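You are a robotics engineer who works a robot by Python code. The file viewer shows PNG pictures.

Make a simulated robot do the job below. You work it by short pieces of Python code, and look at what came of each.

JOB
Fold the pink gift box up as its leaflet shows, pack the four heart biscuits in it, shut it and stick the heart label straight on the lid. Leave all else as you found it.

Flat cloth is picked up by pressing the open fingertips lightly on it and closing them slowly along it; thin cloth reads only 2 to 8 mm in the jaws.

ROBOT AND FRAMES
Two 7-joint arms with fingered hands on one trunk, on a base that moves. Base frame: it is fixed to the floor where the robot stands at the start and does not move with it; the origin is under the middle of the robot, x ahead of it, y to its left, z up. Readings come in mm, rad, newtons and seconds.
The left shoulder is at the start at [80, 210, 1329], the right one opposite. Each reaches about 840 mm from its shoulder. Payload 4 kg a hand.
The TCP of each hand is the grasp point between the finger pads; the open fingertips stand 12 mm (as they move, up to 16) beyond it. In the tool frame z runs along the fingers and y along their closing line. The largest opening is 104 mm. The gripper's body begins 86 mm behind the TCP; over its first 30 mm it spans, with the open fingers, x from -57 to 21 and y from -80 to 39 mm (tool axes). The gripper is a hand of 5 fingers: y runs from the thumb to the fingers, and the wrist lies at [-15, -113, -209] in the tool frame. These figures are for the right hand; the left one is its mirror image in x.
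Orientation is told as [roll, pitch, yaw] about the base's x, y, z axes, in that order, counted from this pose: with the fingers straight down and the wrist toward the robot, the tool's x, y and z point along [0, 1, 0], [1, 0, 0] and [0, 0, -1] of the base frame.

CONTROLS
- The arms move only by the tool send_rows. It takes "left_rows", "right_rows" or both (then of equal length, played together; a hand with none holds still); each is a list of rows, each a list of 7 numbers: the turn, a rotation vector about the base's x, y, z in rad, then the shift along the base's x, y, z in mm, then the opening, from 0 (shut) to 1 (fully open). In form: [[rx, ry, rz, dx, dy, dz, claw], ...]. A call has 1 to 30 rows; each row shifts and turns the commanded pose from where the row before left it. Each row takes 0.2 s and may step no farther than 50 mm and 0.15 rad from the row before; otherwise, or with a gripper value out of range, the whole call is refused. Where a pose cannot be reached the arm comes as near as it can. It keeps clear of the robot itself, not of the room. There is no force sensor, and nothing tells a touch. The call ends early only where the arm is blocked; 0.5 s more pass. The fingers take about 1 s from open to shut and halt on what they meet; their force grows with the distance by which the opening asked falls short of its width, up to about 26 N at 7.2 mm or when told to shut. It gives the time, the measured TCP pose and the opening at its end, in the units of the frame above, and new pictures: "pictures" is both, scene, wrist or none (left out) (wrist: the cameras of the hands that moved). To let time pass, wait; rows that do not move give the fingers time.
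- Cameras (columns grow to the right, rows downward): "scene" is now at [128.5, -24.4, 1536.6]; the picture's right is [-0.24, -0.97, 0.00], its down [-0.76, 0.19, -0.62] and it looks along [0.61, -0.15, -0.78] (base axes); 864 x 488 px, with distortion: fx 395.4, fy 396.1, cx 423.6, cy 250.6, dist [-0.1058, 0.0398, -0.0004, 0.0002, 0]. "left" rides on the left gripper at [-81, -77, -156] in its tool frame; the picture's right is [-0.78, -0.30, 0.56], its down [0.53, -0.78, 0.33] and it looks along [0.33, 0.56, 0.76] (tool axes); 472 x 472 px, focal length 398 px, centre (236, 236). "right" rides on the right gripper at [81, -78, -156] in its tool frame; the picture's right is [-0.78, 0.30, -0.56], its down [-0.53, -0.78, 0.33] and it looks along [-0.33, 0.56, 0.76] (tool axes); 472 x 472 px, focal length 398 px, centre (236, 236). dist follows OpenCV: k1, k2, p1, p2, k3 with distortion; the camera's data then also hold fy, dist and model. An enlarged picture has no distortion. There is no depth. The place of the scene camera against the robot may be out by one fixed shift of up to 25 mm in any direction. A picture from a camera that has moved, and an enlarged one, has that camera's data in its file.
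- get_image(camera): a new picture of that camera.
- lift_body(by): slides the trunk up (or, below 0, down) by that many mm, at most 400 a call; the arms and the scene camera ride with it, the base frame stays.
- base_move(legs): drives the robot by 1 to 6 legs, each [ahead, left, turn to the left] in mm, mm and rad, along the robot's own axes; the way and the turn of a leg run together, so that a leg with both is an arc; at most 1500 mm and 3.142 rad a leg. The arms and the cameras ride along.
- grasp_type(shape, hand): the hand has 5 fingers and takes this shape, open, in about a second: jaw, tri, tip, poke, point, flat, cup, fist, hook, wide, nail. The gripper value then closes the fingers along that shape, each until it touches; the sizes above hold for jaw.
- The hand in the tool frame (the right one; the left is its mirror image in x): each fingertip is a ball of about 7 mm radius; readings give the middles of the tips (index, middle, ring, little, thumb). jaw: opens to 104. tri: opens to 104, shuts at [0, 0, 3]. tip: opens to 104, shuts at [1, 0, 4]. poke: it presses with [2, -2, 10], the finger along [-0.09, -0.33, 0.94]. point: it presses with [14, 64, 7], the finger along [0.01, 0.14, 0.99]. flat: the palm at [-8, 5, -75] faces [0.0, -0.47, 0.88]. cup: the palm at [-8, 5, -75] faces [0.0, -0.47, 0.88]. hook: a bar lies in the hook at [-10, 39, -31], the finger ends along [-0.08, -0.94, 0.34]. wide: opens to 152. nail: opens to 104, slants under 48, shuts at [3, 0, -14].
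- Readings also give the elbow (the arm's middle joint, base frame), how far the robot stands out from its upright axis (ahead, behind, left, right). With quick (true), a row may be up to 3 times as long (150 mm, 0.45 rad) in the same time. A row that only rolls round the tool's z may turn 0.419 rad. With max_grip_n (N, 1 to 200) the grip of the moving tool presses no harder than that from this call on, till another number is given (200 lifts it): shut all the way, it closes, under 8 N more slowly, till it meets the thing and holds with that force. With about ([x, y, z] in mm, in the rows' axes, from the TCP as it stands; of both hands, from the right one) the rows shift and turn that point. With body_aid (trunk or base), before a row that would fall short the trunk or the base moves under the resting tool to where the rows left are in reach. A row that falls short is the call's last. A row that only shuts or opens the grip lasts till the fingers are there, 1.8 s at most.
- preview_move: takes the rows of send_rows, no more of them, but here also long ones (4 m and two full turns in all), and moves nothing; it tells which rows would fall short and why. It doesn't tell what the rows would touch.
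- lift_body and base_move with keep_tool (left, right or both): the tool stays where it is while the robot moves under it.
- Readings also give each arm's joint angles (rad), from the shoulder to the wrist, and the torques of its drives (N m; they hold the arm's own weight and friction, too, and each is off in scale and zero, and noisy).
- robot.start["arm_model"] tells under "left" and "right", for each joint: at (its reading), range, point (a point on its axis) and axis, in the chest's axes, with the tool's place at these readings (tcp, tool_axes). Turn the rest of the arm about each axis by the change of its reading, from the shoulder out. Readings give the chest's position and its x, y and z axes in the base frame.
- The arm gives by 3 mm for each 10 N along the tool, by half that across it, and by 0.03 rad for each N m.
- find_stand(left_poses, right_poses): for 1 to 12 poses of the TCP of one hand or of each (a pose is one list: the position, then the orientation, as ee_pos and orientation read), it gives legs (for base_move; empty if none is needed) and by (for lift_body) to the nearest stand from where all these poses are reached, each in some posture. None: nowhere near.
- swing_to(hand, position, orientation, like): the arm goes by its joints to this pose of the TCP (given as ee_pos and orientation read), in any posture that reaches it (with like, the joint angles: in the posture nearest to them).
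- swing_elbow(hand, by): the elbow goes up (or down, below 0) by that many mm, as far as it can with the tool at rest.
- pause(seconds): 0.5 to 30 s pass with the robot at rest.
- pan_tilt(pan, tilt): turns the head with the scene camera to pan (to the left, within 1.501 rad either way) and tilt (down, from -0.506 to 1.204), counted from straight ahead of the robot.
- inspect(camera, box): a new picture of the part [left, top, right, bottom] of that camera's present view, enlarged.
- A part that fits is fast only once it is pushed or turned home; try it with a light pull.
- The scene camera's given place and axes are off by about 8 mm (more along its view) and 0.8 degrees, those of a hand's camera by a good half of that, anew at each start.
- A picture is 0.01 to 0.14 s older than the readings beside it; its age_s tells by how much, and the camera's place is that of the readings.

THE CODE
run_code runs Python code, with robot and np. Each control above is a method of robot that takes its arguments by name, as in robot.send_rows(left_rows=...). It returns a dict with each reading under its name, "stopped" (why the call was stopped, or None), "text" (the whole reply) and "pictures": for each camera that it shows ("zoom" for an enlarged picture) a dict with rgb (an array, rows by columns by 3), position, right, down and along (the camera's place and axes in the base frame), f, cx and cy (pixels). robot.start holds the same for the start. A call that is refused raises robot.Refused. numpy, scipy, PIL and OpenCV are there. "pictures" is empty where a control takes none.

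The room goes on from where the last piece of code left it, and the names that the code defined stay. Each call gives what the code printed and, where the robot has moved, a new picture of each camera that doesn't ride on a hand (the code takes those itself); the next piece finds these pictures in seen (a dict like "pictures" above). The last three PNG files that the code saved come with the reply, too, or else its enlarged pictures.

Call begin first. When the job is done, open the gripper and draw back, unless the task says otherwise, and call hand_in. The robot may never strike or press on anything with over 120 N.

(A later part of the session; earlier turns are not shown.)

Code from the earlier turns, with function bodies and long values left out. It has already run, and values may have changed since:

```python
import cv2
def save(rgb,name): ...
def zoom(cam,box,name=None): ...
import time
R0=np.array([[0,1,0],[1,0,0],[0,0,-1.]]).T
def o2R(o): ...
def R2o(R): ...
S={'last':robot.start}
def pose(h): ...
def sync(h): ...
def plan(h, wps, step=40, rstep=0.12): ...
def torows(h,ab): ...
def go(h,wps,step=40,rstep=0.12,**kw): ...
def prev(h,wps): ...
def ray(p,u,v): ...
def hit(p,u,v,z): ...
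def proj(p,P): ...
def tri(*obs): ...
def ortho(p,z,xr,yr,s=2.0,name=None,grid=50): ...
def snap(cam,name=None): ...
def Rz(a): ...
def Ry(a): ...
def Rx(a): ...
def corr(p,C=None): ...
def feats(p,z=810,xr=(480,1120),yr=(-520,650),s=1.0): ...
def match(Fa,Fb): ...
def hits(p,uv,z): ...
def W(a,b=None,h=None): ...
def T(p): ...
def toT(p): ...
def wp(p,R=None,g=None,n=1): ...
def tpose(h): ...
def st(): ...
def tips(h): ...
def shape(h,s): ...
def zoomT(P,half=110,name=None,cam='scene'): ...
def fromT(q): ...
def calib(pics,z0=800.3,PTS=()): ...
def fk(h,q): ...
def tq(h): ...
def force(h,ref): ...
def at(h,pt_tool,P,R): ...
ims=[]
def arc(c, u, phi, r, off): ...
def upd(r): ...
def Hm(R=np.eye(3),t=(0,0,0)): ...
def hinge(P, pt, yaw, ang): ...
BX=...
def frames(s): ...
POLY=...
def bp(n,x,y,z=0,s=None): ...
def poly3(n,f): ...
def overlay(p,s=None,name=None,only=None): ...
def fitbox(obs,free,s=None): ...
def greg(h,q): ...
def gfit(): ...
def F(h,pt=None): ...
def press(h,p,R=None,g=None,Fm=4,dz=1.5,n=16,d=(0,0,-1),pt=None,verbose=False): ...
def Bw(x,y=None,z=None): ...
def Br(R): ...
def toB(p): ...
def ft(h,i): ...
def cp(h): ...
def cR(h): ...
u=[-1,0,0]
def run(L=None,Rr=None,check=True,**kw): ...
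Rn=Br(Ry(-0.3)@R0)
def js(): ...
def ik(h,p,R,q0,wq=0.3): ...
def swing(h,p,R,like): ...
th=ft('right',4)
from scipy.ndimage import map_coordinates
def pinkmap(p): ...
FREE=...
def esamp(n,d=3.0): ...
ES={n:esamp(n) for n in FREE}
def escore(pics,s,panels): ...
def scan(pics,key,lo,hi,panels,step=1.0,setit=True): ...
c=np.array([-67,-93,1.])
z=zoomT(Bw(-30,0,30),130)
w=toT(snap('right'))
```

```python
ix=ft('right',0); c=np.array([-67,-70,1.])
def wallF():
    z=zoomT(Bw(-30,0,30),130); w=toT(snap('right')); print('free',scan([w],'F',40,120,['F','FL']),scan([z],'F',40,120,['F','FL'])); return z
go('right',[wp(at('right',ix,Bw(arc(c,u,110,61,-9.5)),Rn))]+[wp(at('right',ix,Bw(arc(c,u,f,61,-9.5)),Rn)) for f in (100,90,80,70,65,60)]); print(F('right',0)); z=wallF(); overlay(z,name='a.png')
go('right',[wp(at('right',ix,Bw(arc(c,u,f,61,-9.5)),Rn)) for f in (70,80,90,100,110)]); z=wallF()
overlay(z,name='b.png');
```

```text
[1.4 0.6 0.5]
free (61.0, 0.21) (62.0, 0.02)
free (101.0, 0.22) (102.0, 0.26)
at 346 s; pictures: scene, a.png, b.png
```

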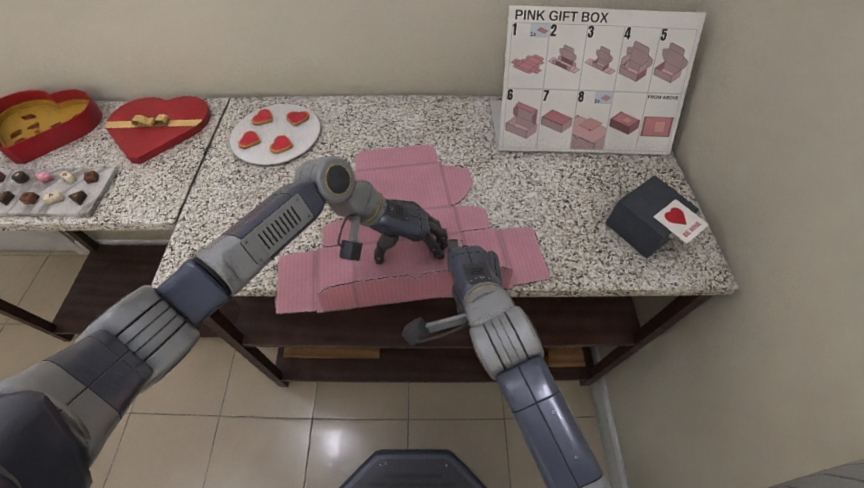

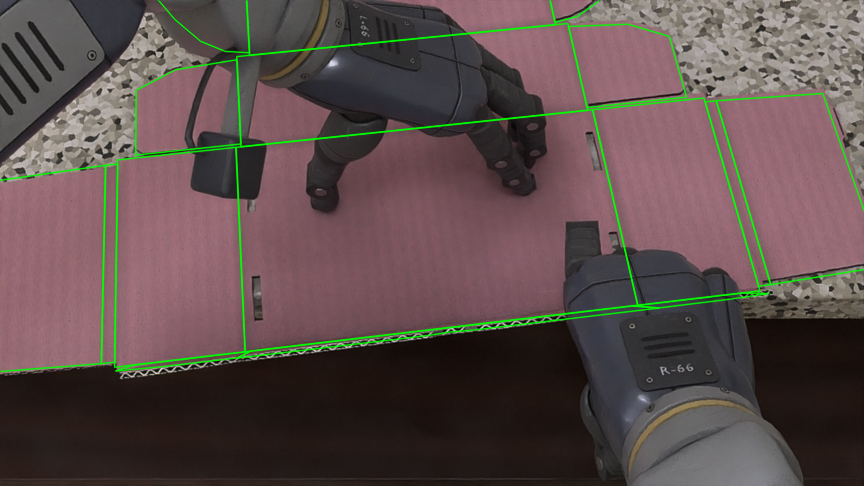

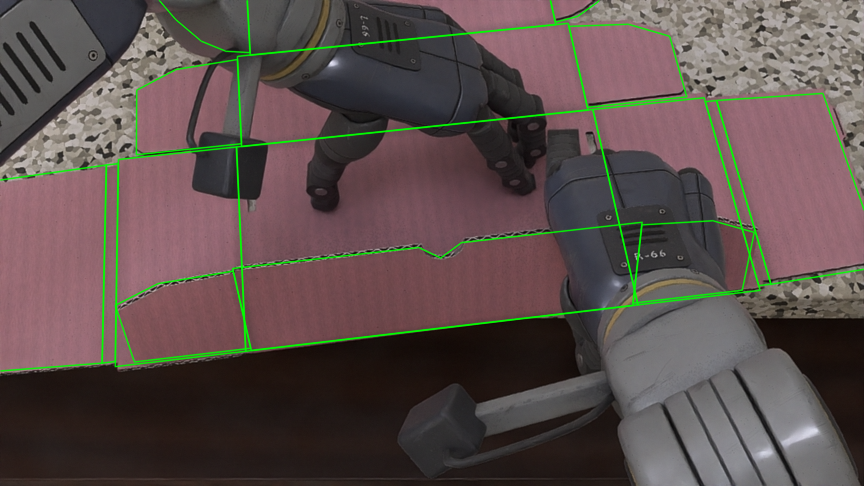

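```python
go('right',[wp(at('right',ix,Bw(arc(c,u,f,61,-9.5)),Rn)) for f in (100,90,80,70,60,52,45)]); print(F('right',0)); z=wallF(); overlay(z,name='a.png')
go('right',[wp(at('right',ix,Bw(arc(c,u,f,61,-9.5)),Rn)) for f in (55,70,80,90,100,110)]); z=wallF()
overlay(z,name='b.png');
```

```text
[ 1.2 -0.1  0.9]
free (45.0, 0.11) (48.0, 0.18)
free (65.0, 0.19) (102.0, 0.1)
at 353 s; pictures: scene, a.png, b.png
```

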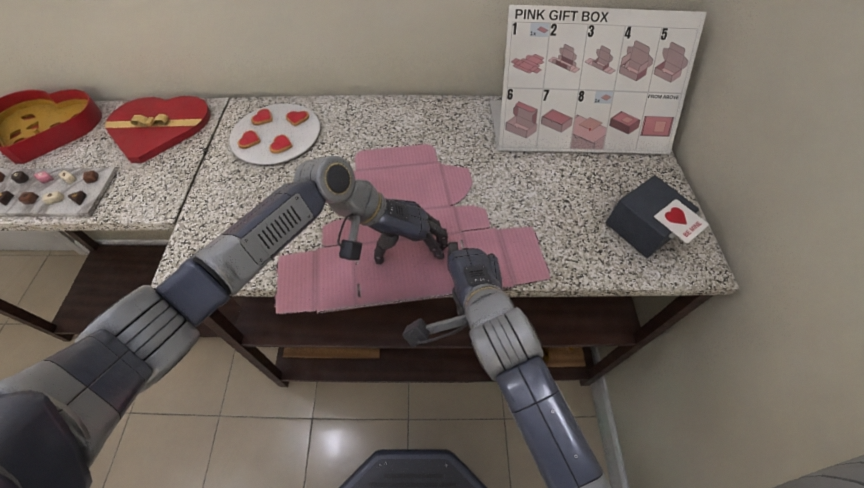

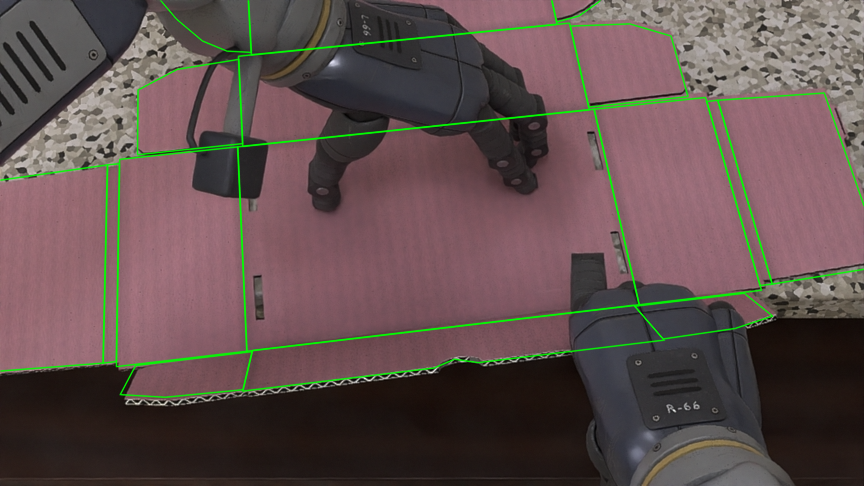

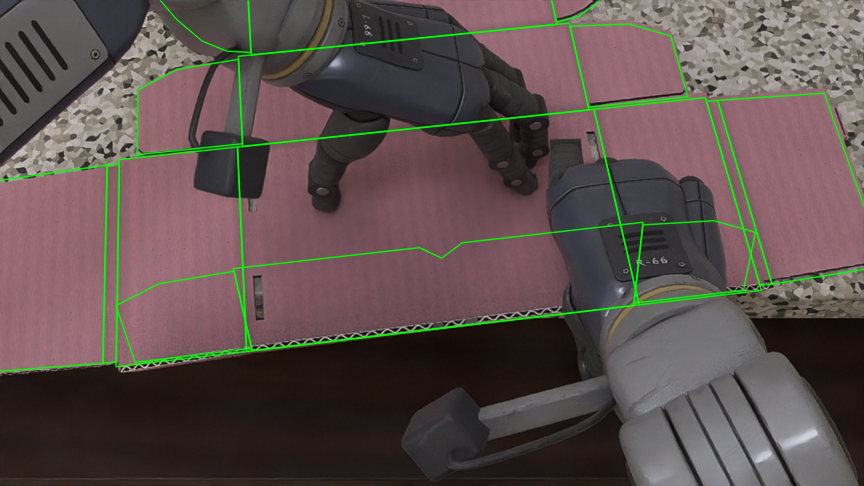

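```python
p=cp('right'); go('right',[wp(p+[-15,0,0]),wp(p+[-25,0,45]),wp(p+[-60,-60,80])]); z=wallF(); overlay(z,name='b.png');
```

```text
free (65.0, 0.13) (102.0, 0.11)
at 356 s; pictures: scene, b.png
```

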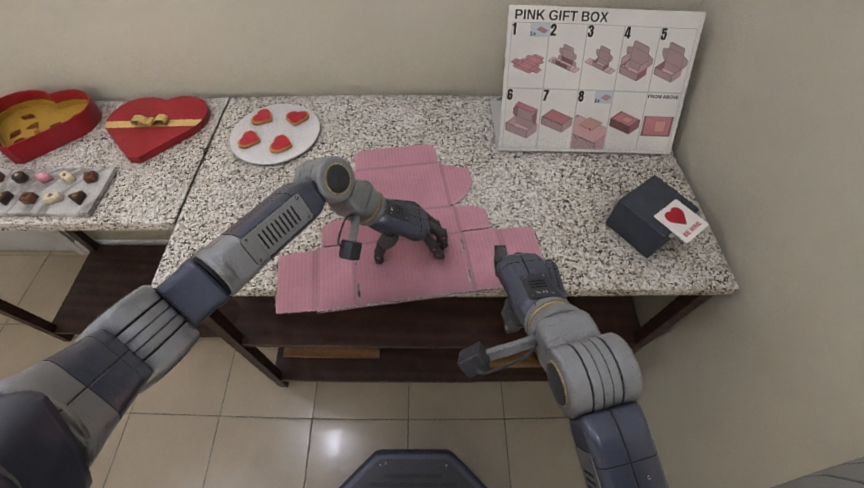

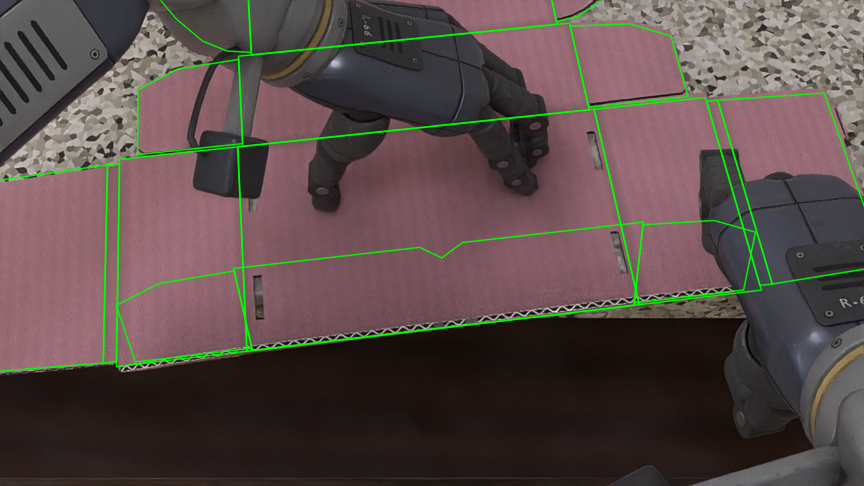

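```python
BX['F']=65
Rp=Br(Rz(0.55)@Ry(-0.15)@R0)
go('right',[wp([-270,-130,150],Rp)]); shape('right','point'); ix=ft('right',0); print(S['last']['right_fingertips'])
c=np.array([-67,-45,1.])
def fold_to(f0,f1,r=55,off=8.5,log=True):
    for f in np.linspace(f0,f1,int(abs(f1-f0)/10)+2):
        go('right',[wp(at('right',ix,Bw(arc(c,u,f,r,off)),Rp),Rp,None,1 if not log else 2)])
        if log:
            t=toB(tips('right'))[0]-c; fr=F('right',0)@Rz(np.radians(BX['yaw'])); ang=np.degrees(np.arctan2(t[2],-t[0])+np.arcsin(off/np.hypot(t[0],t[2])))
            print('%.0f real %.0f M %.2f'%(f,ang,(t[2]*fr[0]-t[0]*fr[2])*-1e-3),fr)
go('right',[wp(at('right',ix,Bw(-125,-45,90),Rp)),wp(at('right',ix,Bw(arc(c,u,55,55,8.5)),Rp))])
fold_to(60,110)
go('right',[wp(at('right',ix,Bw(arc(c,u,f,55,8.5)),Rp)) for f in (100,90,80,70,60)]); z=wallF(); overlay(z,name='b.png');
```

```text
[[13.8, 66.8, -2.1], [-9.8, -8.7, -51.6], [-25.4, -11.2, -57.6], [-37.2, -9.8, -62.1], [19.1, 33.4, -27.4]]
60 real 56 M -0.01 [ 0.4 -0.  -0.3]
68 real 64 M -0.00 [ 0.2 -0.2 -0.1]
77 real 73 M -0.01 [ 0.3  0.1 -0.3]
85 real 82 M 0.06 [-1.2 -0.6  0.1]
93 real 89 M 0.07 [-1.2  0.3 -0.8]
102 real 100 M 0.14 [-2.7 -0.1 -0.2]
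110 real 104 M 0.15 [-2.9  0.5 -0.2]
free (77.0, 0.24) (74.0, 0.11)
at 371 s; pictures: scene, b.png
```

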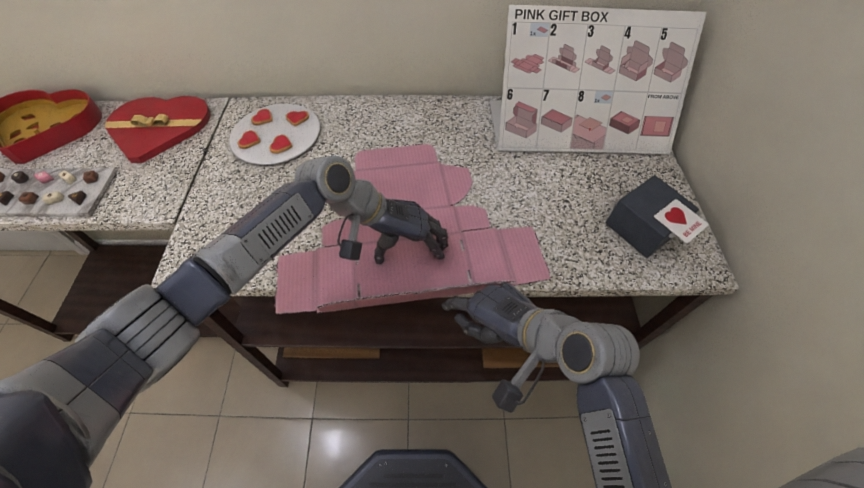

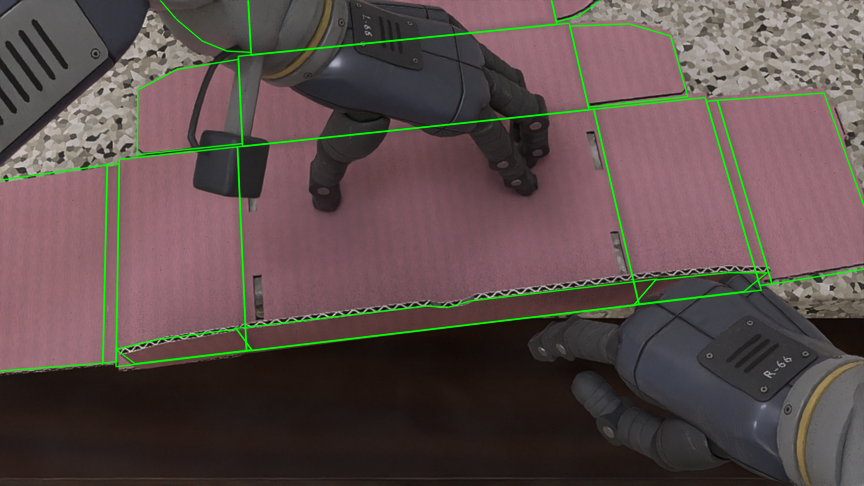

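```python
go('right',[wp(at('right',ix,Bw(arc(c,u,f,55,8.5)),Rp)) for f in (70,80,90,100)])
fold_to(105,125)
go('right',[wp(at('right',ix,Bw(arc(c,u,f,55,8.5)),Rp)) for f in (115,100,90,80,70)]); z=wallF(); overlay(z,name='a.png');
go('right',[wp(at('right',ix,Bw(arc(c,u,f,55,8.5)),Rp)) for f in (80,90,100,110)])
fold_to(120,136)
go('right',[wp(at('right',ix,Bw(arc(c,u,f,55,8.5)),Rp)) for f in (125,115,100,90,80,70)]); z=wallF(); overlay(z,name='b.png');
```

```text
105 real 103 M 0.18 [-3.3 -1.2  0.3]
112 real 109 M 0.14 [-2.6 -1.   0.1]
118 real 115 M 0.19 [-3.6 -1.   0.3]
125 real 122 M 0.20 [-3.9  0.   0.7]
free (86.0, 0.18) (83.0, 0.2)
120 real 117 M 0.22 [-4.2 -0.3  0.7]
128 real 124 M 0.24 [-4.5 -0.7  1.1]
136 real 132 M 0.35 [-5.9 -1.7  2.7]
free (97.0, 0.13) (94.0, 0.28)
at 387 s; pictures: scene, a.png, b.png
```

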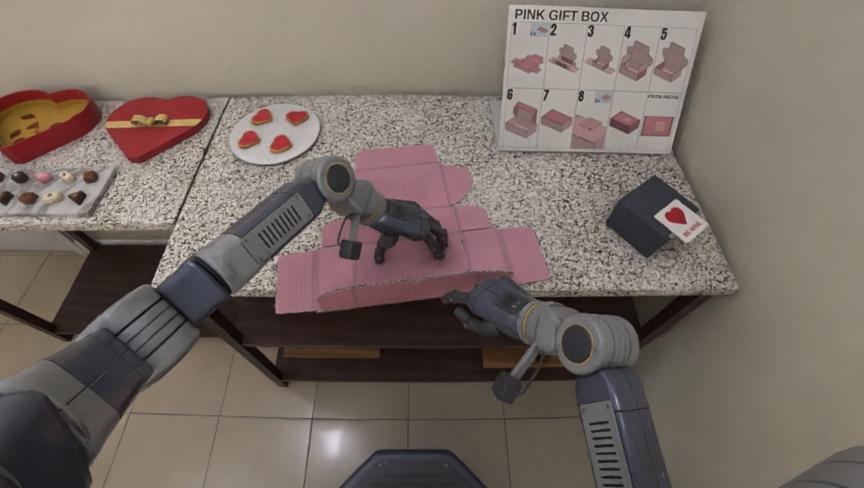

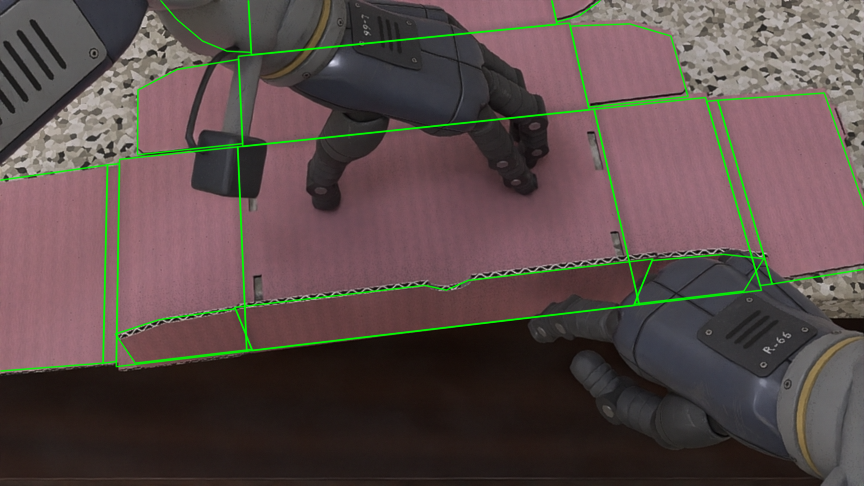

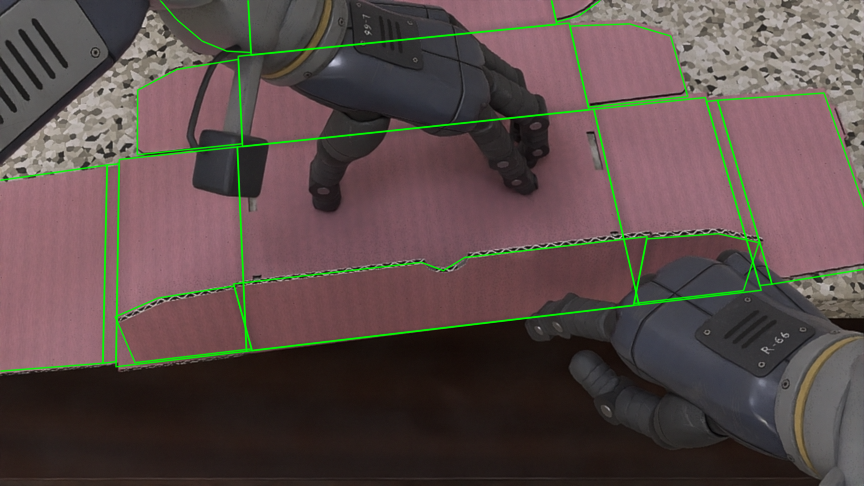

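```python
BX['F']=94
go('right',[wp([-290,-160,200],Rz(0.8)@R0)])
go('left',[wp(cp('left')+[0,0,110]),wp([-120,300,200],Rz(-0.8)@R0)])
Rv=Ry(0.55)@Rz(np.pi/2)@R0
go('right',[wp([-150,-40,380],Rv)]); st()
def sideview(x=14,s=2.2,yr=(-130,115),zr=(-215,25)):
    p,R=tpose('right'); z=zoomT(p+R@[0,-10,-95],135)
    q=dict(z); M=np.array([[0,0,-1.],[0,1,0],[1,0,0]])  # (up=-z, left=y, x)
    q['position']=M@R.T@(z['position']-p)
    for k in ('right','down','along'): q[k]=M@R.T@z[k]
    im=ortho(q,x,(-zr[1],-zr[0]),yr,s,None,25)
    for t in S['last']['right_fingertips']: cv2.circle(im,(int((yr[1]-t[1])*s),int((t[2]-zr[0])*s)),3,(255,0,0),-1)
    return im,q['position']
ims=[]
for s_,g in [('jaw',1),('jaw',0.5),('jaw',0.1),('poke',1),('point',1),('flat',1)]:
    if S['last']['right_shape']!=s_: shape('right',s_)
    if g<1: go('right',[wp(None,None,g,3)])
    im,cpos=sideview(); ims.append(im); print(s_,g,S['last']['right_fingertips'])
print(cpos)
save(np.vstack([np.hstack(ims[:3]),np.hstack(ims[3:])]),'a.png')
```

```text
Traceback (most recent call last):
  File "code51", line 6, in <module>
    go('right',[wp([-150,-40,380],Rv)]); st()
    ~~^^^^^^^^^^^^^^^^^^^^^^^^^^^^^^^^^
  File "code4", line 60, in go
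    return run(L=ab,**kw) if h=='left' else run(Rr=ab,**kw)
                                            ~~~^^^^^^^^^^^^
  File "code39", line 12, in run
    if 'fall short' in t or 'every row' not in t: raise RuntimeError(t.split('\n')[0][:500])
                                                  ^^^^^^^^^^^^^^^^^^^^^^^^^^^^^^^^^^^^^^^^^^
RuntimeError: right hand would fall short: row 2, 3, 4, 5, 6, 7, 8 (row 2: joint 1, 2 at its end (1 is at the shoulder); short by 29.0 mm and 0.105 rad; another posture of the arm reaches the last pose; with body_aid the robot looks for a place from which the rows are in reach)
at 395 s; pictures: scene
```

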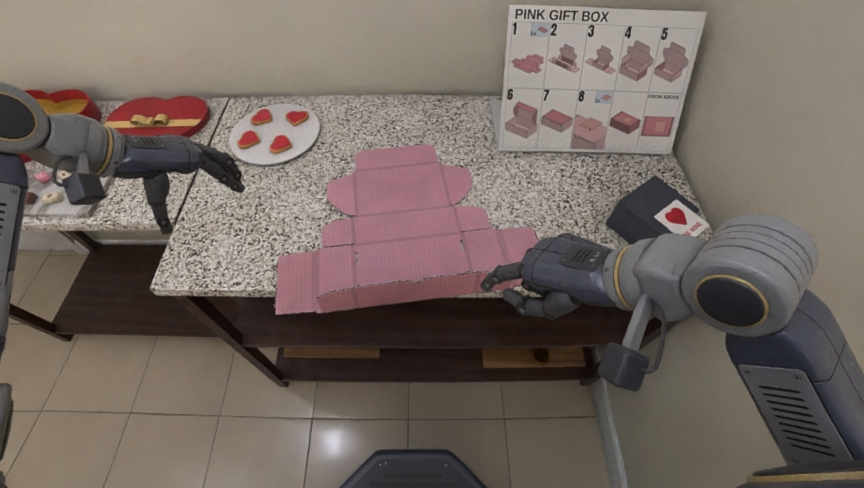

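```python
js()
for pp,Rv in (([-150,-40,380],Ry(0.5)@Rz(np.pi/2)@R0),([-170,-40,360],Ry(0.4)@Rz(np.pi/2)@R0)):
    for like in ([0.2,1.2,0.8,1.5,0.5,-1.5,0.5],[0.2,1.2,0.8,1.5,-0.8,-1.5,1.0],[-0.2,1.0,0.3,1.5,-0.8,-1.2,1.0]):
        q,e,el=ik('right',pp,Rv,like); print(q.round(2).tolist(),round(e,1),el)
```

```text
left [1.124, 0.92, -0.969, 1.593, 1.246, -1.543, -0.634] elbow [-451.5  427.9  260.9]
right [-1.656, -0.799, 1.639, 2.384, 1.079, -1.494, -0.08] elbow [-536.6 -425.8  239. ]
chest [-612.1   -0.5  449.1] out [575.0, 270.0, 492.0, 500.0]
[0.21, 1.42, -0.73, 0.97, 1.78, -2.0, -0.47] 0.0 [-249.5 -283.9  389.1]
[-0.61, 2.13, 1.94, 1.94, -1.63, -2.0, 2.99] 126.4 [-339.6  -50.4  613.9]
[0.21, 1.42, -0.73, 0.97, 1.78, -2.0, -0.47] 0.0 [-249.5 -283.9  389.1]
[0.23, 1.29, -0.64, 1.2, 1.65, -2.0, -0.43] 0.0 [-260.7 -285.4  351. ]
[-0.62, 2.1, 1.95, 2.01, -1.58, -2.0, 2.99] 112.8 [-338.3  -45.6  607.5]
[0.23, 1.29, -0.64, 1.2, 1.65, -2.0, -0.43] 0.0 [-260.7 -285.4  351. ]
at 395 s; pictures: none, as the robot has not moved
```

```python
NAT=[0.3,0.8,-0.9,1.4,1.2,-1.4,-0.6]
def swn(h,p,R,like=NAT):
    q,e,el=ik(h,p,R,like); print('swing',h,q.round(2).tolist(),round(e,1),'elbow',el); assert e<2
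    return swing(h,p,R,q)
swn('right',[-220,-150,280],Rz(1.0)@R0); js()
Rv=Ry(0.4)@Rz(np.pi/2)@R0
swn('right',[-170,-40,360],Rv)
def sideview(x=14,s=2.2,yr=(-130,115),zr=(-215,25)):
    p,R=tpose('right'); z=zoomT(p+R@[0,-10,-95],135)
    q=dict(z); M=np.array([[0,0,-1.],[0,1,0],[1,0,0]])  # (up=-z, left=y, x)
    q['position']=M@R.T@(z['position']-p)
    for k in ('right','down','along'): q[k]=M@R.T@z[k]
    im=ortho(q,x,(-zr[1],-zr[0]),yr,s,None,25)
    for t in S['last']['right_fingertips']: cv2.circle(im,(int((yr[1]-t[1])*s),int((t[2]-zr[0])*s)),3,(255,0,0),-1)
    return im,q['position']
upd(robot.pan_tilt(pan=0,tilt=0.55))
ims=[]
for s_,g in [('jaw',1),('jaw',0.5),('jaw',0.1),('poke',1),('point',1),('flat',1)]:
    if S['last']['right_shape']!=s_: shape('right',s_)
    if g<1: go('right',[wp(None,None,g,3)])
    im,cpos=sideview(); ims.append(im); print(s_,g,S['last']['right_fingertips'])
print(cpos)
save(np.vstack([np.hstack(ims[:3]),np.hstack(ims[3:])]),'a.png')
upd(robot.pan_tilt(pan=0,tilt=1.0));
```

```text
swing right [0.78, 0.85, -0.73, 2.07, 1.22, -1.89, -0.2] 0.0 elbow [-390.4 -371.2  240.8]
Traceback (most recent call last):
  File "code53", line 6, in <module>
    swn('right',[-220,-150,280],Rz(1.0)@R0); js()
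    ~~~^^^^^^^^^^^^^^^^^^^^^^^^^^^^^^^^^^^^
  File "code53", line 5, in swn
    return swing(h,p,R,q)
  File "code41", line 10, in swing
    r=upd(robot.swing_to(hand=h,position=W(p).tolist(),orientation=R2o(RT@R).tolist(),like=[float(x) for x in like])); sync(h); return r
          ~~~~~~~~~~~~~~^^^^^^^^^^^^^^^^^^^^^^^^^^^^^^^^^^^^^^^^^^^^^^^^^^^^^^^^^^^^^^^^^^^^^^^^^^^^^^^^^^^^^^^^^^^^
Refused: it found no way there; nothing moved
at 397 s; pictures: scene
```

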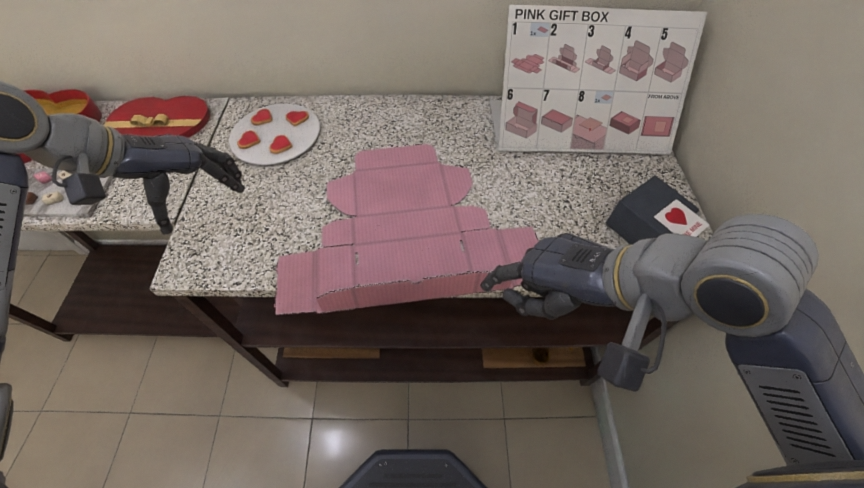

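```python
swn('right',[-230,-230,200],Rz(0.2)@R0,[0.04,0.24,0.27,2.29,0.26,-1.94,-0.35]); js()
swn('right',[-180,-150,280],Rz(1.0)@R0); js()
Rv=Ry(0.4)@Rz(np.pi/2)@R0
swn('right',[-170,-40,360],Rv)
def sideview(x=14,s=2.2,yr=(-130,115),zr=(-215,25)):
    p,R=tpose('right'); z=zoomT(p+R@[0,-10,-95],135)
    q=dict(z); M=np.array([[0,0,-1.],[0,1,0],[1,0,0]])  # (up=-z, left=y, x)
    q['position']=M@R.T@(z['position']-p)
    for k in ('right','down','along'): q[k]=M@R.T@z[k]
    im=ortho(q,x,(-zr[1],-zr[0]),yr,s,None,25)
    for t in S['last']['right_fingertips']: cv2.circle(im,(int((yr[1]-t[1])*s),int((t[2]-zr[0])*s)),3,(255,0,0),-1)
    return im,q['position']
upd(robot.pan_tilt(pan=0,tilt=0.55))
ims=[]
for s_,g in [('jaw',1),('jaw',0.5),('jaw',0.1),('poke',1),('point',1),('flat',1)]:
    if S['last']['right_shape']!=s_: shape('right',s_)
    if g<1: go('right',[wp(None,None,g,3)])
    im,cpos=sideview(); ims.append(im); print(s_,g,S['last']['right_fingertips'])
print(cpos)
save(np.vstack([np.hstack(ims[:3]),np.hstack(ims[3:])]),'a.png')
upd(robot.pan_tilt(pan=0,tilt=1.0));
```

```text
swing right [0.04, 0.23, 0.27, 2.3, 0.26, -1.94, -0.35] 0.0 elbow [-483.5 -206.4  153.1]
Traceback (most recent call last):
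  File "code54", line 2, in <module>
    swn('right',[-230,-230,200],Rz(0.2)@R0,[0.04,0.24,0.27,2.29,0.26,-1.94,-0.35]); js()
    ~~~^^^^^^^^^^^^^^^^^^^^^^^^^^^^^^^^^^^^^^^^^^^^^^^^^^^^^^^^^^^^^^^^^^^^^^^^^^^
  File "code53", line 5, in swn
    return swing(h,p,R,q)
  File "code41", line 10, in swing
    r=upd(robot.swing_to(hand=h,position=W(p).tolist(),orientation=R2o(RT@R).tolist(),like=[float(x) for x in like])); sync(h); return r
          ~~~~~~~~~~~~~~^^^^^^^^^^^^^^^^^^^^^^^^^^^^^^^^^^^^^^^^^^^^^^^^^^^^^^^^^^^^^^^^^^^^^^^^^^^^^^^^^^^^^^^^^^^^
Refused: it found no way there; nothing moved
at 399 s; pictures: scene
```

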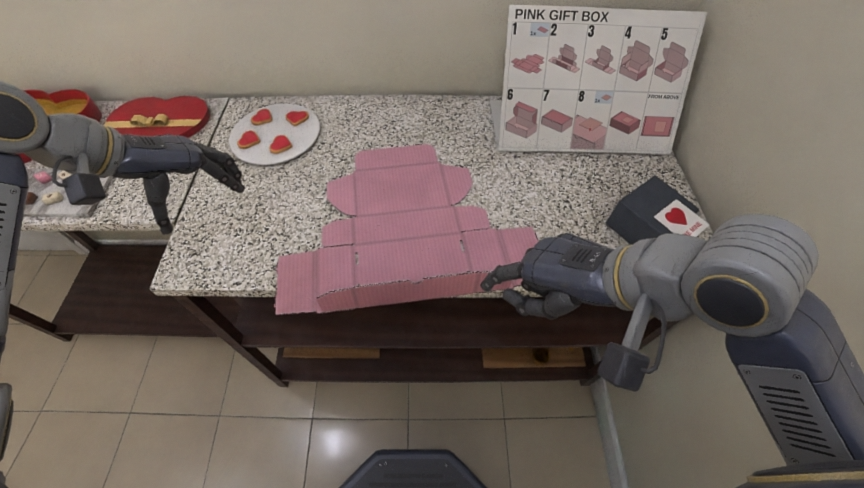

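```python
go('right',[wp([-300,-230,200],Rz(0.2)@R0)]); js()
r=upd(robot.swing_elbow(hand='right',by=-100)); js(); st()
try: swn('right',[-230,-230,200],Rz(0.2)@R0,[0.3,0.3,-0.1,2.29,0.5,-1.94,-0.35]); js()
except Exception as e: print(e)
```

```text
Traceback (most recent call last):
  File "code55", line 2, in <module>
    go('right',[wp([-300,-230,200],Rz(0.2)@R0)]); js()
    ~~^^^^^^^^^^^^^^^^^^^^^^^^^^^^^^^^^^^^^^^^^^
  File "code4", line 60, in go
    return run(L=ab,**kw) if h=='left' else run(Rr=ab,**kw)
                                            ~~~^^^^^^^^^^^^
  File "code39", line 12, in run
    if 'fall short' in t or 'every row' not in t: raise RuntimeError(t.split('\n')[0][:500])
                                                  ^^^^^^^^^^^^^^^^^^^^^^^^^^^^^^^^^^^^^^^^^^
RuntimeError: right hand would fall short: row 6 (row 6: the arm would meet the robot's body; short by 4.0 mm and 0.035 rad; the last pose is in reach with the trunk moved by 50.0 mm; with body_aid the robot looks for a place from which the rows are in reach)
at 401 s; pictures: scene
```

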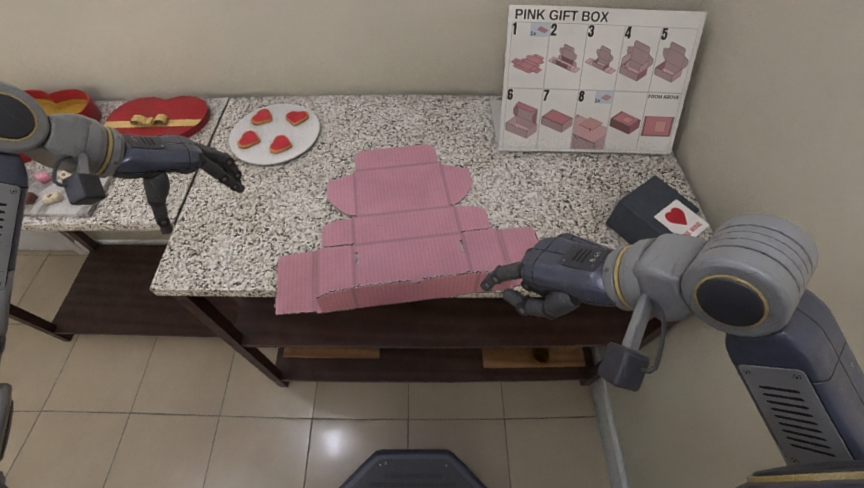

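```python
go('right',[wp([-290,-210,150],Rz(0.3)@R0)]); js()
r=upd(robot.swing_elbow(hand='right',by=-100)); js(); st()
try: swn('right',[-240,-230,170],Rz(0.3)@R0,[0.3,0.3,-0.1,2.29,0.5,-1.94,-0.35]); js()
except Exception as e: print(e)
```

```text
left [1.122, 0.918, -0.97, 1.592, 1.246, -1.543, -0.634] elbow [-451.5  427.9  260.9]
right [-1.136, -0.698, 1.143, 2.431, 0.618, -1.344, 0.12] elbow [-632.1 -383.7  224.8]
chest [-612.3   -0.6  449.1] out [575.0, 270.0, 491.0, 455.0]
left [1.122, 0.92, -0.969, 1.593, 1.246, -1.543, -0.632] elbow [-451.5  427.9  260.9]
right [-0.321, -0.232, 0.6, 2.433, 0.443, -1.635, -0.361] elbow [-618.2 -224.5  160.9]
chest [-613.1    0.8  448.2] out [575.0, 270.0, 492.0, 303.0]
left T [-121.2  302.5  199.4] ori [0.0, 0.0, -0.801] gap 96.2 jaw | err [-1.2  2.5 -0.6] rot err 0.001
right T [-290.  -209.6  151.3] ori [0.001, -0.004, 0.306] gap 96.0 point | err [0.  0.4 1.3] rot err 0.007
t 407.3 stopped None
swing right [0.38, 0.1, -0.03, 2.28, 0.39, -1.82, -0.44] 0.0 elbow [-525.2 -213.6  148.2]
left [1.124, 0.918, -0.969, 1.593, 1.246, -1.543, -0.634] elbow [-451.5  427.9  260.9]
right [0.264, 0.096, 0.089, 2.286, 0.377, -1.827, -0.449] elbow [-526.  -212.9  149. ]
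chest [-612.6    1.1  449.3] out [575.0, 270.0, 492.0, 325.0]
at 409 s; pictures: scene
```

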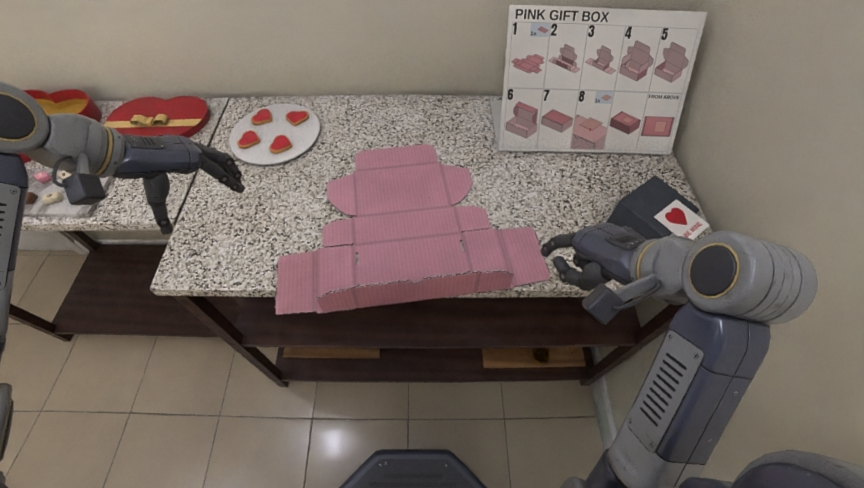

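```python
swn('right',[-180,-150,280],Rz(1.0)@R0); js()
Rv=Ry(0.4)@Rz(np.pi/2)@R0
swn('right',[-170,-40,360],Rv)
def sideview(x=14,s=2.2,yr=(-130,115),zr=(-215,25)):
    p,R=tpose('right'); z=zoomT(p+R@[0,-10,-95],135)
    q=dict(z); M=np.array([[0,0,-1.],[0,1,0],[1,0,0]])  # (up=-z, left=y, x)
    q['position']=M@R.T@(z['position']-p)
    for k in ('right','down','along'): q[k]=M@R.T@z[k]
    im=ortho(q,x,(-zr[1],-zr[0]),yr,s,None,25)
    for t in S['last']['right_fingertips']: cv2.circle(im,(int((yr[1]-t[1])*s),int((t[2]-zr[0])*s)),3,(255,0,0),-1)
    return im,q['position']
upd(robot.pan_tilt(pan=0,tilt=0.55))
ims=[]
for s_,g in [('jaw',1),('jaw',0.5),('jaw',0.1),('poke',1),('point',1),('flat',1)]:
    if S['last']['right_shape']!=s_: shape('right',s_)
    if g<1: go('right',[wp(None,None,g,3)])
    im,cpos=sideview(); ims.append(im); print(s_,g,S['last']['right_fingertips'])
print(cpos)
save(np.vstack([np.hstack(ims[:3]),np.hstack(ims[3:])]),'a.png')
upd(robot.pan_tilt(pan=0,tilt=1.0));
```

```text
swing right [0.73, 0.91, -0.73, 1.92, 1.2, -1.82, -0.27] 0.0 elbow [-374.8 -370.5  254. ]
left [1.124, 0.92, -0.969, 1.597, 1.246, -1.545, -0.632] elbow [-451.5  427.9  260.9]
right [0.901, 1.072, -0.974, 1.932, 1.36, -1.621, -0.197] elbow [-387.2 -426.6  296.4]
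chest [-611.4   -0.4  447.7] out [575.0, 270.0, 492.0, 499.0]
swing right [0.25, 1.31, -0.68, 1.2, 1.69, -1.97, -0.42] 0.0 elbow [-260.1 -291.9  354.9]
jaw 1 [[7.7, 59.5, 1.9], [-10.7, 55.5, 5.0], [-27.4, 50.1, 2.2], [-42.6, 46.3, -13.9], [0.1, -53.7, 3.3]]
jaw 0.5 [[6.1, 33.8, 3.7], [-11.4, 32.8, 3.8], [-26.6, 33.0, 0.0], [-42.5, 35.5, -11.7], [-0.1, -33.0, 3.3]]
jaw 0.1 [[5.7, 8.9, 3.0], [-11.0, 11.1, 2.6], [-27.1, 13.1, 0.1], [-42.7, 14.8, -12.3], [1.2, -4.1, -0.6]]
poke 1 [[1.2, 7.1, 4.8], [-9.1, -3.3, -45.5], [-25.0, -7.0, -51.1], [-38.5, -10.2, -55.5], [10.5, 1.3, -37.9]]
point 1 [[13.6, 64.8, -1.0], [-8.8, -7.6, -51.2], [-26.5, -9.8, -57.7], [-38.1, -9.8, -61.8], [18.4, 34.1, -27.1]]
flat 1 [[11.1, 93.0, -21.9], [-10.6, 98.3, -10.4], [-32.5, 87.7, -15.2], [-53.0, 66.1, -27.2], [41.6, 56.4, -48.1]]
[196.5  24.  388. ]
at 432 s; pictures: scene, a.png
```

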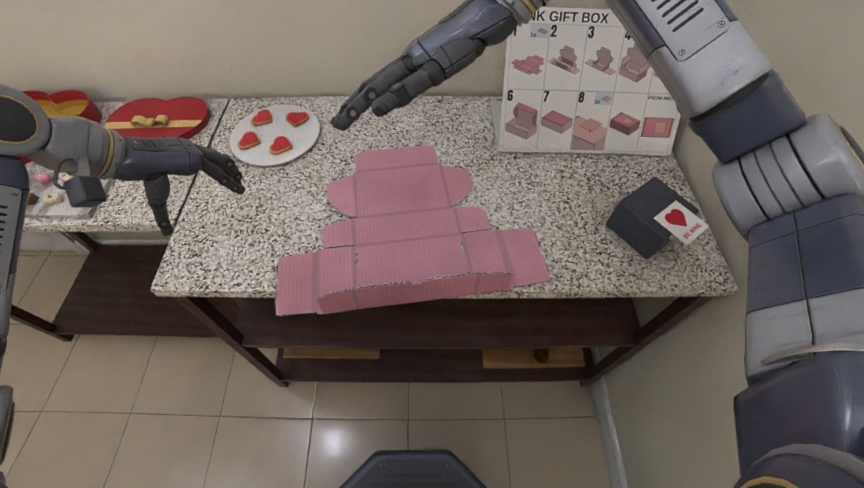

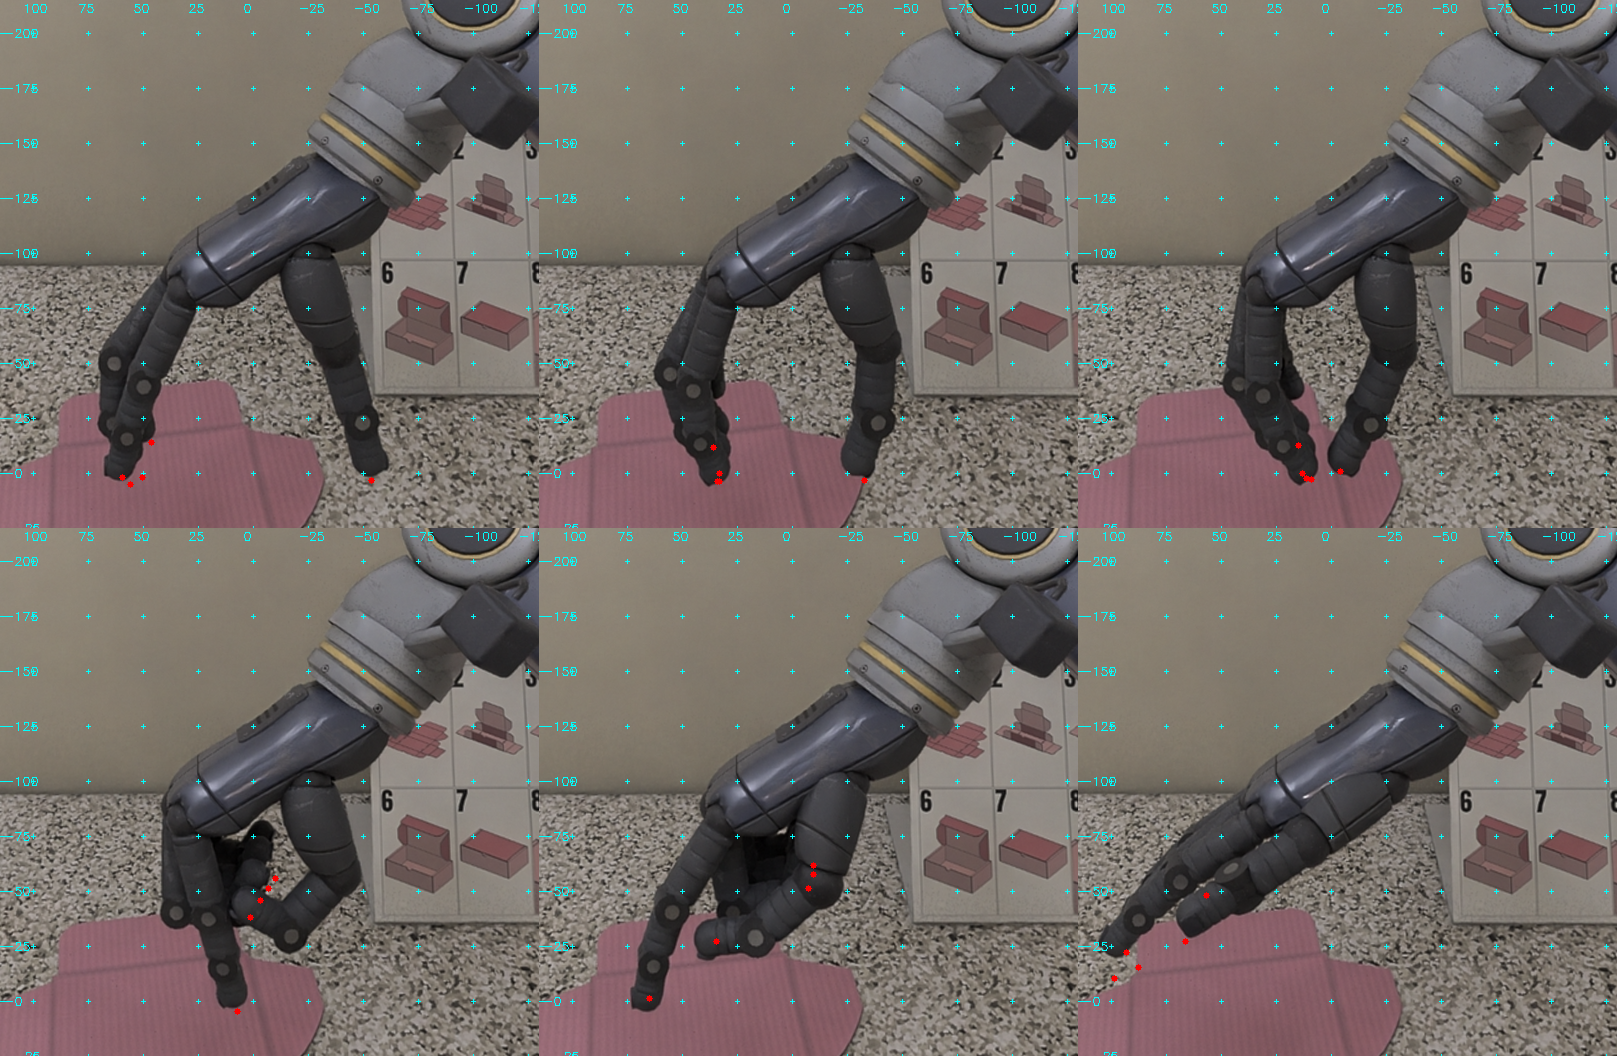

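```python
swn('right',[-180,-200,250],Rz(0.8)@R0)
def fing(x0,mcp,pip,dip,tip,r=8.5):
    xs=np.linspace(x0,tip[0],4); return [((xs[0],*mcp),(xs[1],*pip),r+0.7),((xs[1],*pip),(xs[2],*dip),r),((xs[2],*dip),tuple(tip),7.5)]
def thumbc(b,m,i,t): return [(b,m,12),(m,i,9.5),(i,t,8.5)]
def handcaps(sh,g=1.0):
    C={}
    C['palm']=[((x,20,-90),(x,-42,-124),15) for x in (2,-14,-30,-43)]
    C['wrist']=[((-15,-62,-148),(-15,-100,-195),33),((-45,-113,-209),(15,-113,-209),42)]
    C['cam']=[((87,-87,-168),(87,-87,-168),25),((10,-75,-165),(80,-85,-168),9)]
    def curled(pip=(33,-32),dip=(9,-30)):
        C['mid']=fing(-10,(33,-82),pip,dip,(-9,-4,-46)); C['ring']=fing(-27,(30,-84),(pip[0]-5,pip[1]-5),(dip[0]-5,dip[1]-7),(-25,-8,-54)); C['lit']=fing(-44,(24,-86),(pip[0]-12,pip[1]-12),(dip[0]-8,dip[1]-15),(-37,-9,-59))
    if sh in('jaw','tip'):
        I=lambda *v: tuple(np.array([np.interp(g,[0,0.1,0.5,1],[p[k] for p in v]) for k in range(len(v[0]))]))
        C['ind']=fing(7,(31,-82),I((26,-35),(29,-35),(43,-37),(48,-39)),I((16,-12),(20,-12),(40,-13),(56,-15)),I((6,7,4),(6,12,3),(6,33,3),(6,59,3)))
        C['th']=thumbc((0,-26,-92),I((0,-29,-50),(0,-31,-50),(0,-41,-50),(0,-44,-50)),I((0,-17,-19),(0,-21,-19),(0,-40,-20),(0,-54,-20)),I((0,-8,3),(0,-12,3),(0,-33,3),(0,-59,2)))
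        if sh=='jaw':
            C['mid']=fing(-10,(33,-82),I((37,-33),(40,-33),(54,-37),(62,-41)),I((23,-12),(27,-12),(46,-13),(63,-15)),I((-11,7,4),(-11,12,3),(-11,33,4),(-11,59,4)))
            C['ring']=fing(-27,(30,-84),I((29,-37),(32,-37),(46,-40),(52,-42)),I((18,-15),(22,-15),(41,-16),(58,-17)),I((-27,8,0),(-27,13,0),(-27,33,0),(-28,60,0)))
            C['lit']=fing(-44,(24,-86),I((20,-45),(22,-45),(34,-47),(44,-52)),I((14,-27),(18,-27),(36,-28),(53,-33)),I((-42,10,-12),(-42,15,-12),(-42,35,-12),(-43,57,-19)))
        else: curled()
    elif sh=='poke':
        C['ind']=fing(7,(31,-82),(19,-37),(10,-14),(2,2,4)); curled(); C['th']=thumbc((0,-26,-92),(3,-39,-52),(8,-19,-29),(11,0,-38))
    elif sh=='point':
        C['ind']=fing(7,(31,-82),(53,-40),(62,-16),(14,65,-1)); curled((26,-32),(2,-35)); C['th']=thumbc((2,-22,-90),(10,-12,-50),(16,15,-31),(18,34,-27))
    elif sh=='flat':
        C['ind']=fing(7,(31,-82),(66,-54),(84,-36),(11,94,-21)); C['mid']=fing(-10,(33,-82),(70,-50),(89,-30),(-10,100,-13)); C['ring']=fing(-27,(30,-84),(63,-52),(81,-32),(-33,90,-15)); C['lit']=fing(-44,(24,-86),(48,-58),(60,-41),(-55,67,-27))
        C['th']=thumbc((8,-20,-95),(25,15,-73),(35,38,-58),(42,56,-48))
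    elif sh=='nail':
        C['ind']=fing(7,(31,-82),(56,-39),(44,-17),(1,28,-14)); curled((33,-32),(3,-30)); C['th']=thumbc((0,-26,-92),(0,-48,-52),(1,-52,-18),(1,-29,-14))
    return C
def hpts(h,sh,g=1.0):
    P=[];r=[];nm=[]
    for k,cs in handcaps(sh,g).items():
        for j,(a,b,rad) in enumerate(cs):
            a=np.array(a,float);b=np.array(b,float); n=int(np.linalg.norm(b-a)/(rad*0.6))+2
            for t in np.linspace(0,1,n): P.append(a+(b-a)*t); r.append(rad); nm.append(k+str(j))
    P=np.array(P)
    if h=='left': P[:,0]*=-1
    return P,np.array(r),np.array(nm)
def pdist(Q,poly):
    poly=np.array(poly,float); a=poly; b=np.roll(poly,-1,0); ab=b-a; ap=Q[:,None,:2]-a
    t=np.clip((ap*ab).sum(2)/(ab*ab).sum(1),0,1); d=np.linalg.norm(ap-t[...,None]*ab,axis=2).min(1)
    y=Q[:,None,1]; x=Q[:,None,0]
    with np.errstate(all='ignore'): cr=((a[:,1]>y)!=(b[:,1]>y))&(x<a[:,0]+(y-a[:,1])*ab[:,0]/ab[:,1])
    d[cr.sum(1)%2==1]=0
    return np.hypot(d,Q[:,2])-0.9
def clear(HP,p,R,s=None,skip=(),top=3,table=True):
    P,r,nm=HP; X=np.array(p)+P@R.T; f=frames(s or BX); out=[]
    D={n:pdist((X-f[n][:3,3])@f[n][:3,:3],POLY[n])-r for n in POLY}
    if table: D['table']=np.hypot(np.maximum(-162-X[:,0],0),np.maximum(X[:,2],0))+np.minimum(X[:,2],0)*(X[:,0]>-162)-r
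    for n,d in D.items():
        d=d.copy()
        for a,b in skip:
            if b==n or b=='*': d[np.char.startswith(nm,a)]=999
        i=d.argmin(); out.append((round(float(d[i]),1),str(nm[i]),n))
    out.sort(); return out[:top]
def hhclear(HA,pa,Ra,HB,pb,Rb):
    A=pa+HA[0]@Ra.T; B=pb+HB[0]@Rb.T; d=np.linalg.norm(A[:,None]-B[None],axis=2)-HA[1][:,None]-HB[1][None]; i,j=np.unravel_index(d.argmin(),d.shape)
    return round(float(d[i,j]),1),str(HA[2][i]),str(HB[2][j])
def ori(yaw,tilt=0,roll=0): return Rz(yaw)@Ry(tilt)@Rx(roll)@R0
import itertools
def best(h,sh,pt,P,s,skip,yaws,tilts,rolls,g=1.0,n=3):
    HP=hpts(h,sh,g); res=[]
    for y,t,r_ in itertools.product(yaws,tilts,rolls):
        R=Br(ori(y,t,r_)); c=clear(HP,at(h,pt,P,R),R,s,skip,1)[0]; res.append((c,(round(float(y),2),round(float(t),2),round(float(r_),2))))
    res.sort(key=lambda x:-x[0][0]); return res[:n]
t0=time.time()
for phi in (30,40,50,60):
    for sh,pt,sk in (('point',(14,65,-1),[('ind2','B')]),('flat',(-10,100,-13),[('mid2','B')]),('flat',(11,94,-21),[('ind2','B')])):
        P=Bw(arc([67,-95,1],[1,0,0],phi,60,9))
        print(phi,sh,best('right',sh,pt,P,dict(BX,B=phi),sk,[1.5,1.8,2.1],[-0.7,-0.5,-0.3,-0.1],[-1.2,-0.9,-0.6,-0.3,0,0.3,0.6],n=2))
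print(time.time()-t0)
```

```text
swing right [0.87, 0.75, -0.73, 1.98, 1.05, -1.83, -0.31] 0.0 elbow [-418.6 -366.1  222.9]
30 point [((-3.4, 'ind1', 'B'), (1.5, -0.1, -0.6)), ((-3.7, 'ind1', 'B'), (1.5, -0.1, -0.9))]
30 flat [((-4.2, 'mid1', 'LR'), (1.8, -0.5, 0.3)), ((-4.6, 'ind2', 'BR'), (2.1, -0.5, 0.3))]
30 flat [((-3.9, 'ind1', 'BR'), (2.1, -0.5, -0.3)), ((-5.4, 'lit2', 'table'), (2.1, -0.3, 0.3))]
40 point [((0.3, 'ind1', 'LR'), (2.1, -0.7, 0.3)), ((-0.1, 'ind1', 'Lid'), (2.1, -0.3, 0.6))]
40 flat [((-1.7, 'ind1', 'BR'), (1.8, -0.5, 0.3)), ((-2.8, 'lit2', 'table'), (1.5, -0.5, 0.6))]
40 flat [((0.1, 'lit2', 'table'), (2.1, -0.5, 0.3)), ((-0.8, 'ind1', 'LR'), (2.1, -0.3, 0.3))]
50 point [((2.8, 'ind2', 'Lid'), (2.1, -0.5, 0.6)), ((2.6, 'ind2', 'Lid'), (1.8, -0.5, 0.6))]
50 flat [((0.2, 'ind1', 'BR'), (1.5, -0.5, 0.6)), ((-0.5, 'mid1', 'LR'), (1.5, -0.3, 0.6))]
50 flat [((3.0, 'ind2', 'Lid'), (2.1, -0.5, 0.3)), ((1.9, 'ind1', 'LR'), (2.1, -0.3, 0.3))]
60 point [((3.4, 'ind2', 'Lid'), (2.1, -0.5, 0.6)), ((3.3, 'ind2', 'Lid'), (1.8, -0.5, 0.6))]
60 flat [((-0.8, 'mid1', 'LR'), (1.5, -0.5, 0.3)), ((-1.2, 'mid1', 'LR'), (1.8, -0.5, 0.0))]
60 flat [((3.5, 'ind2', 'Lid'), (2.1, -0.5, 0.3)), ((2.9, 'ind2', 'Lid'), (2.1, -0.3, 0.3))]
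8.616456508636475
at 436 s; pictures: scene
```

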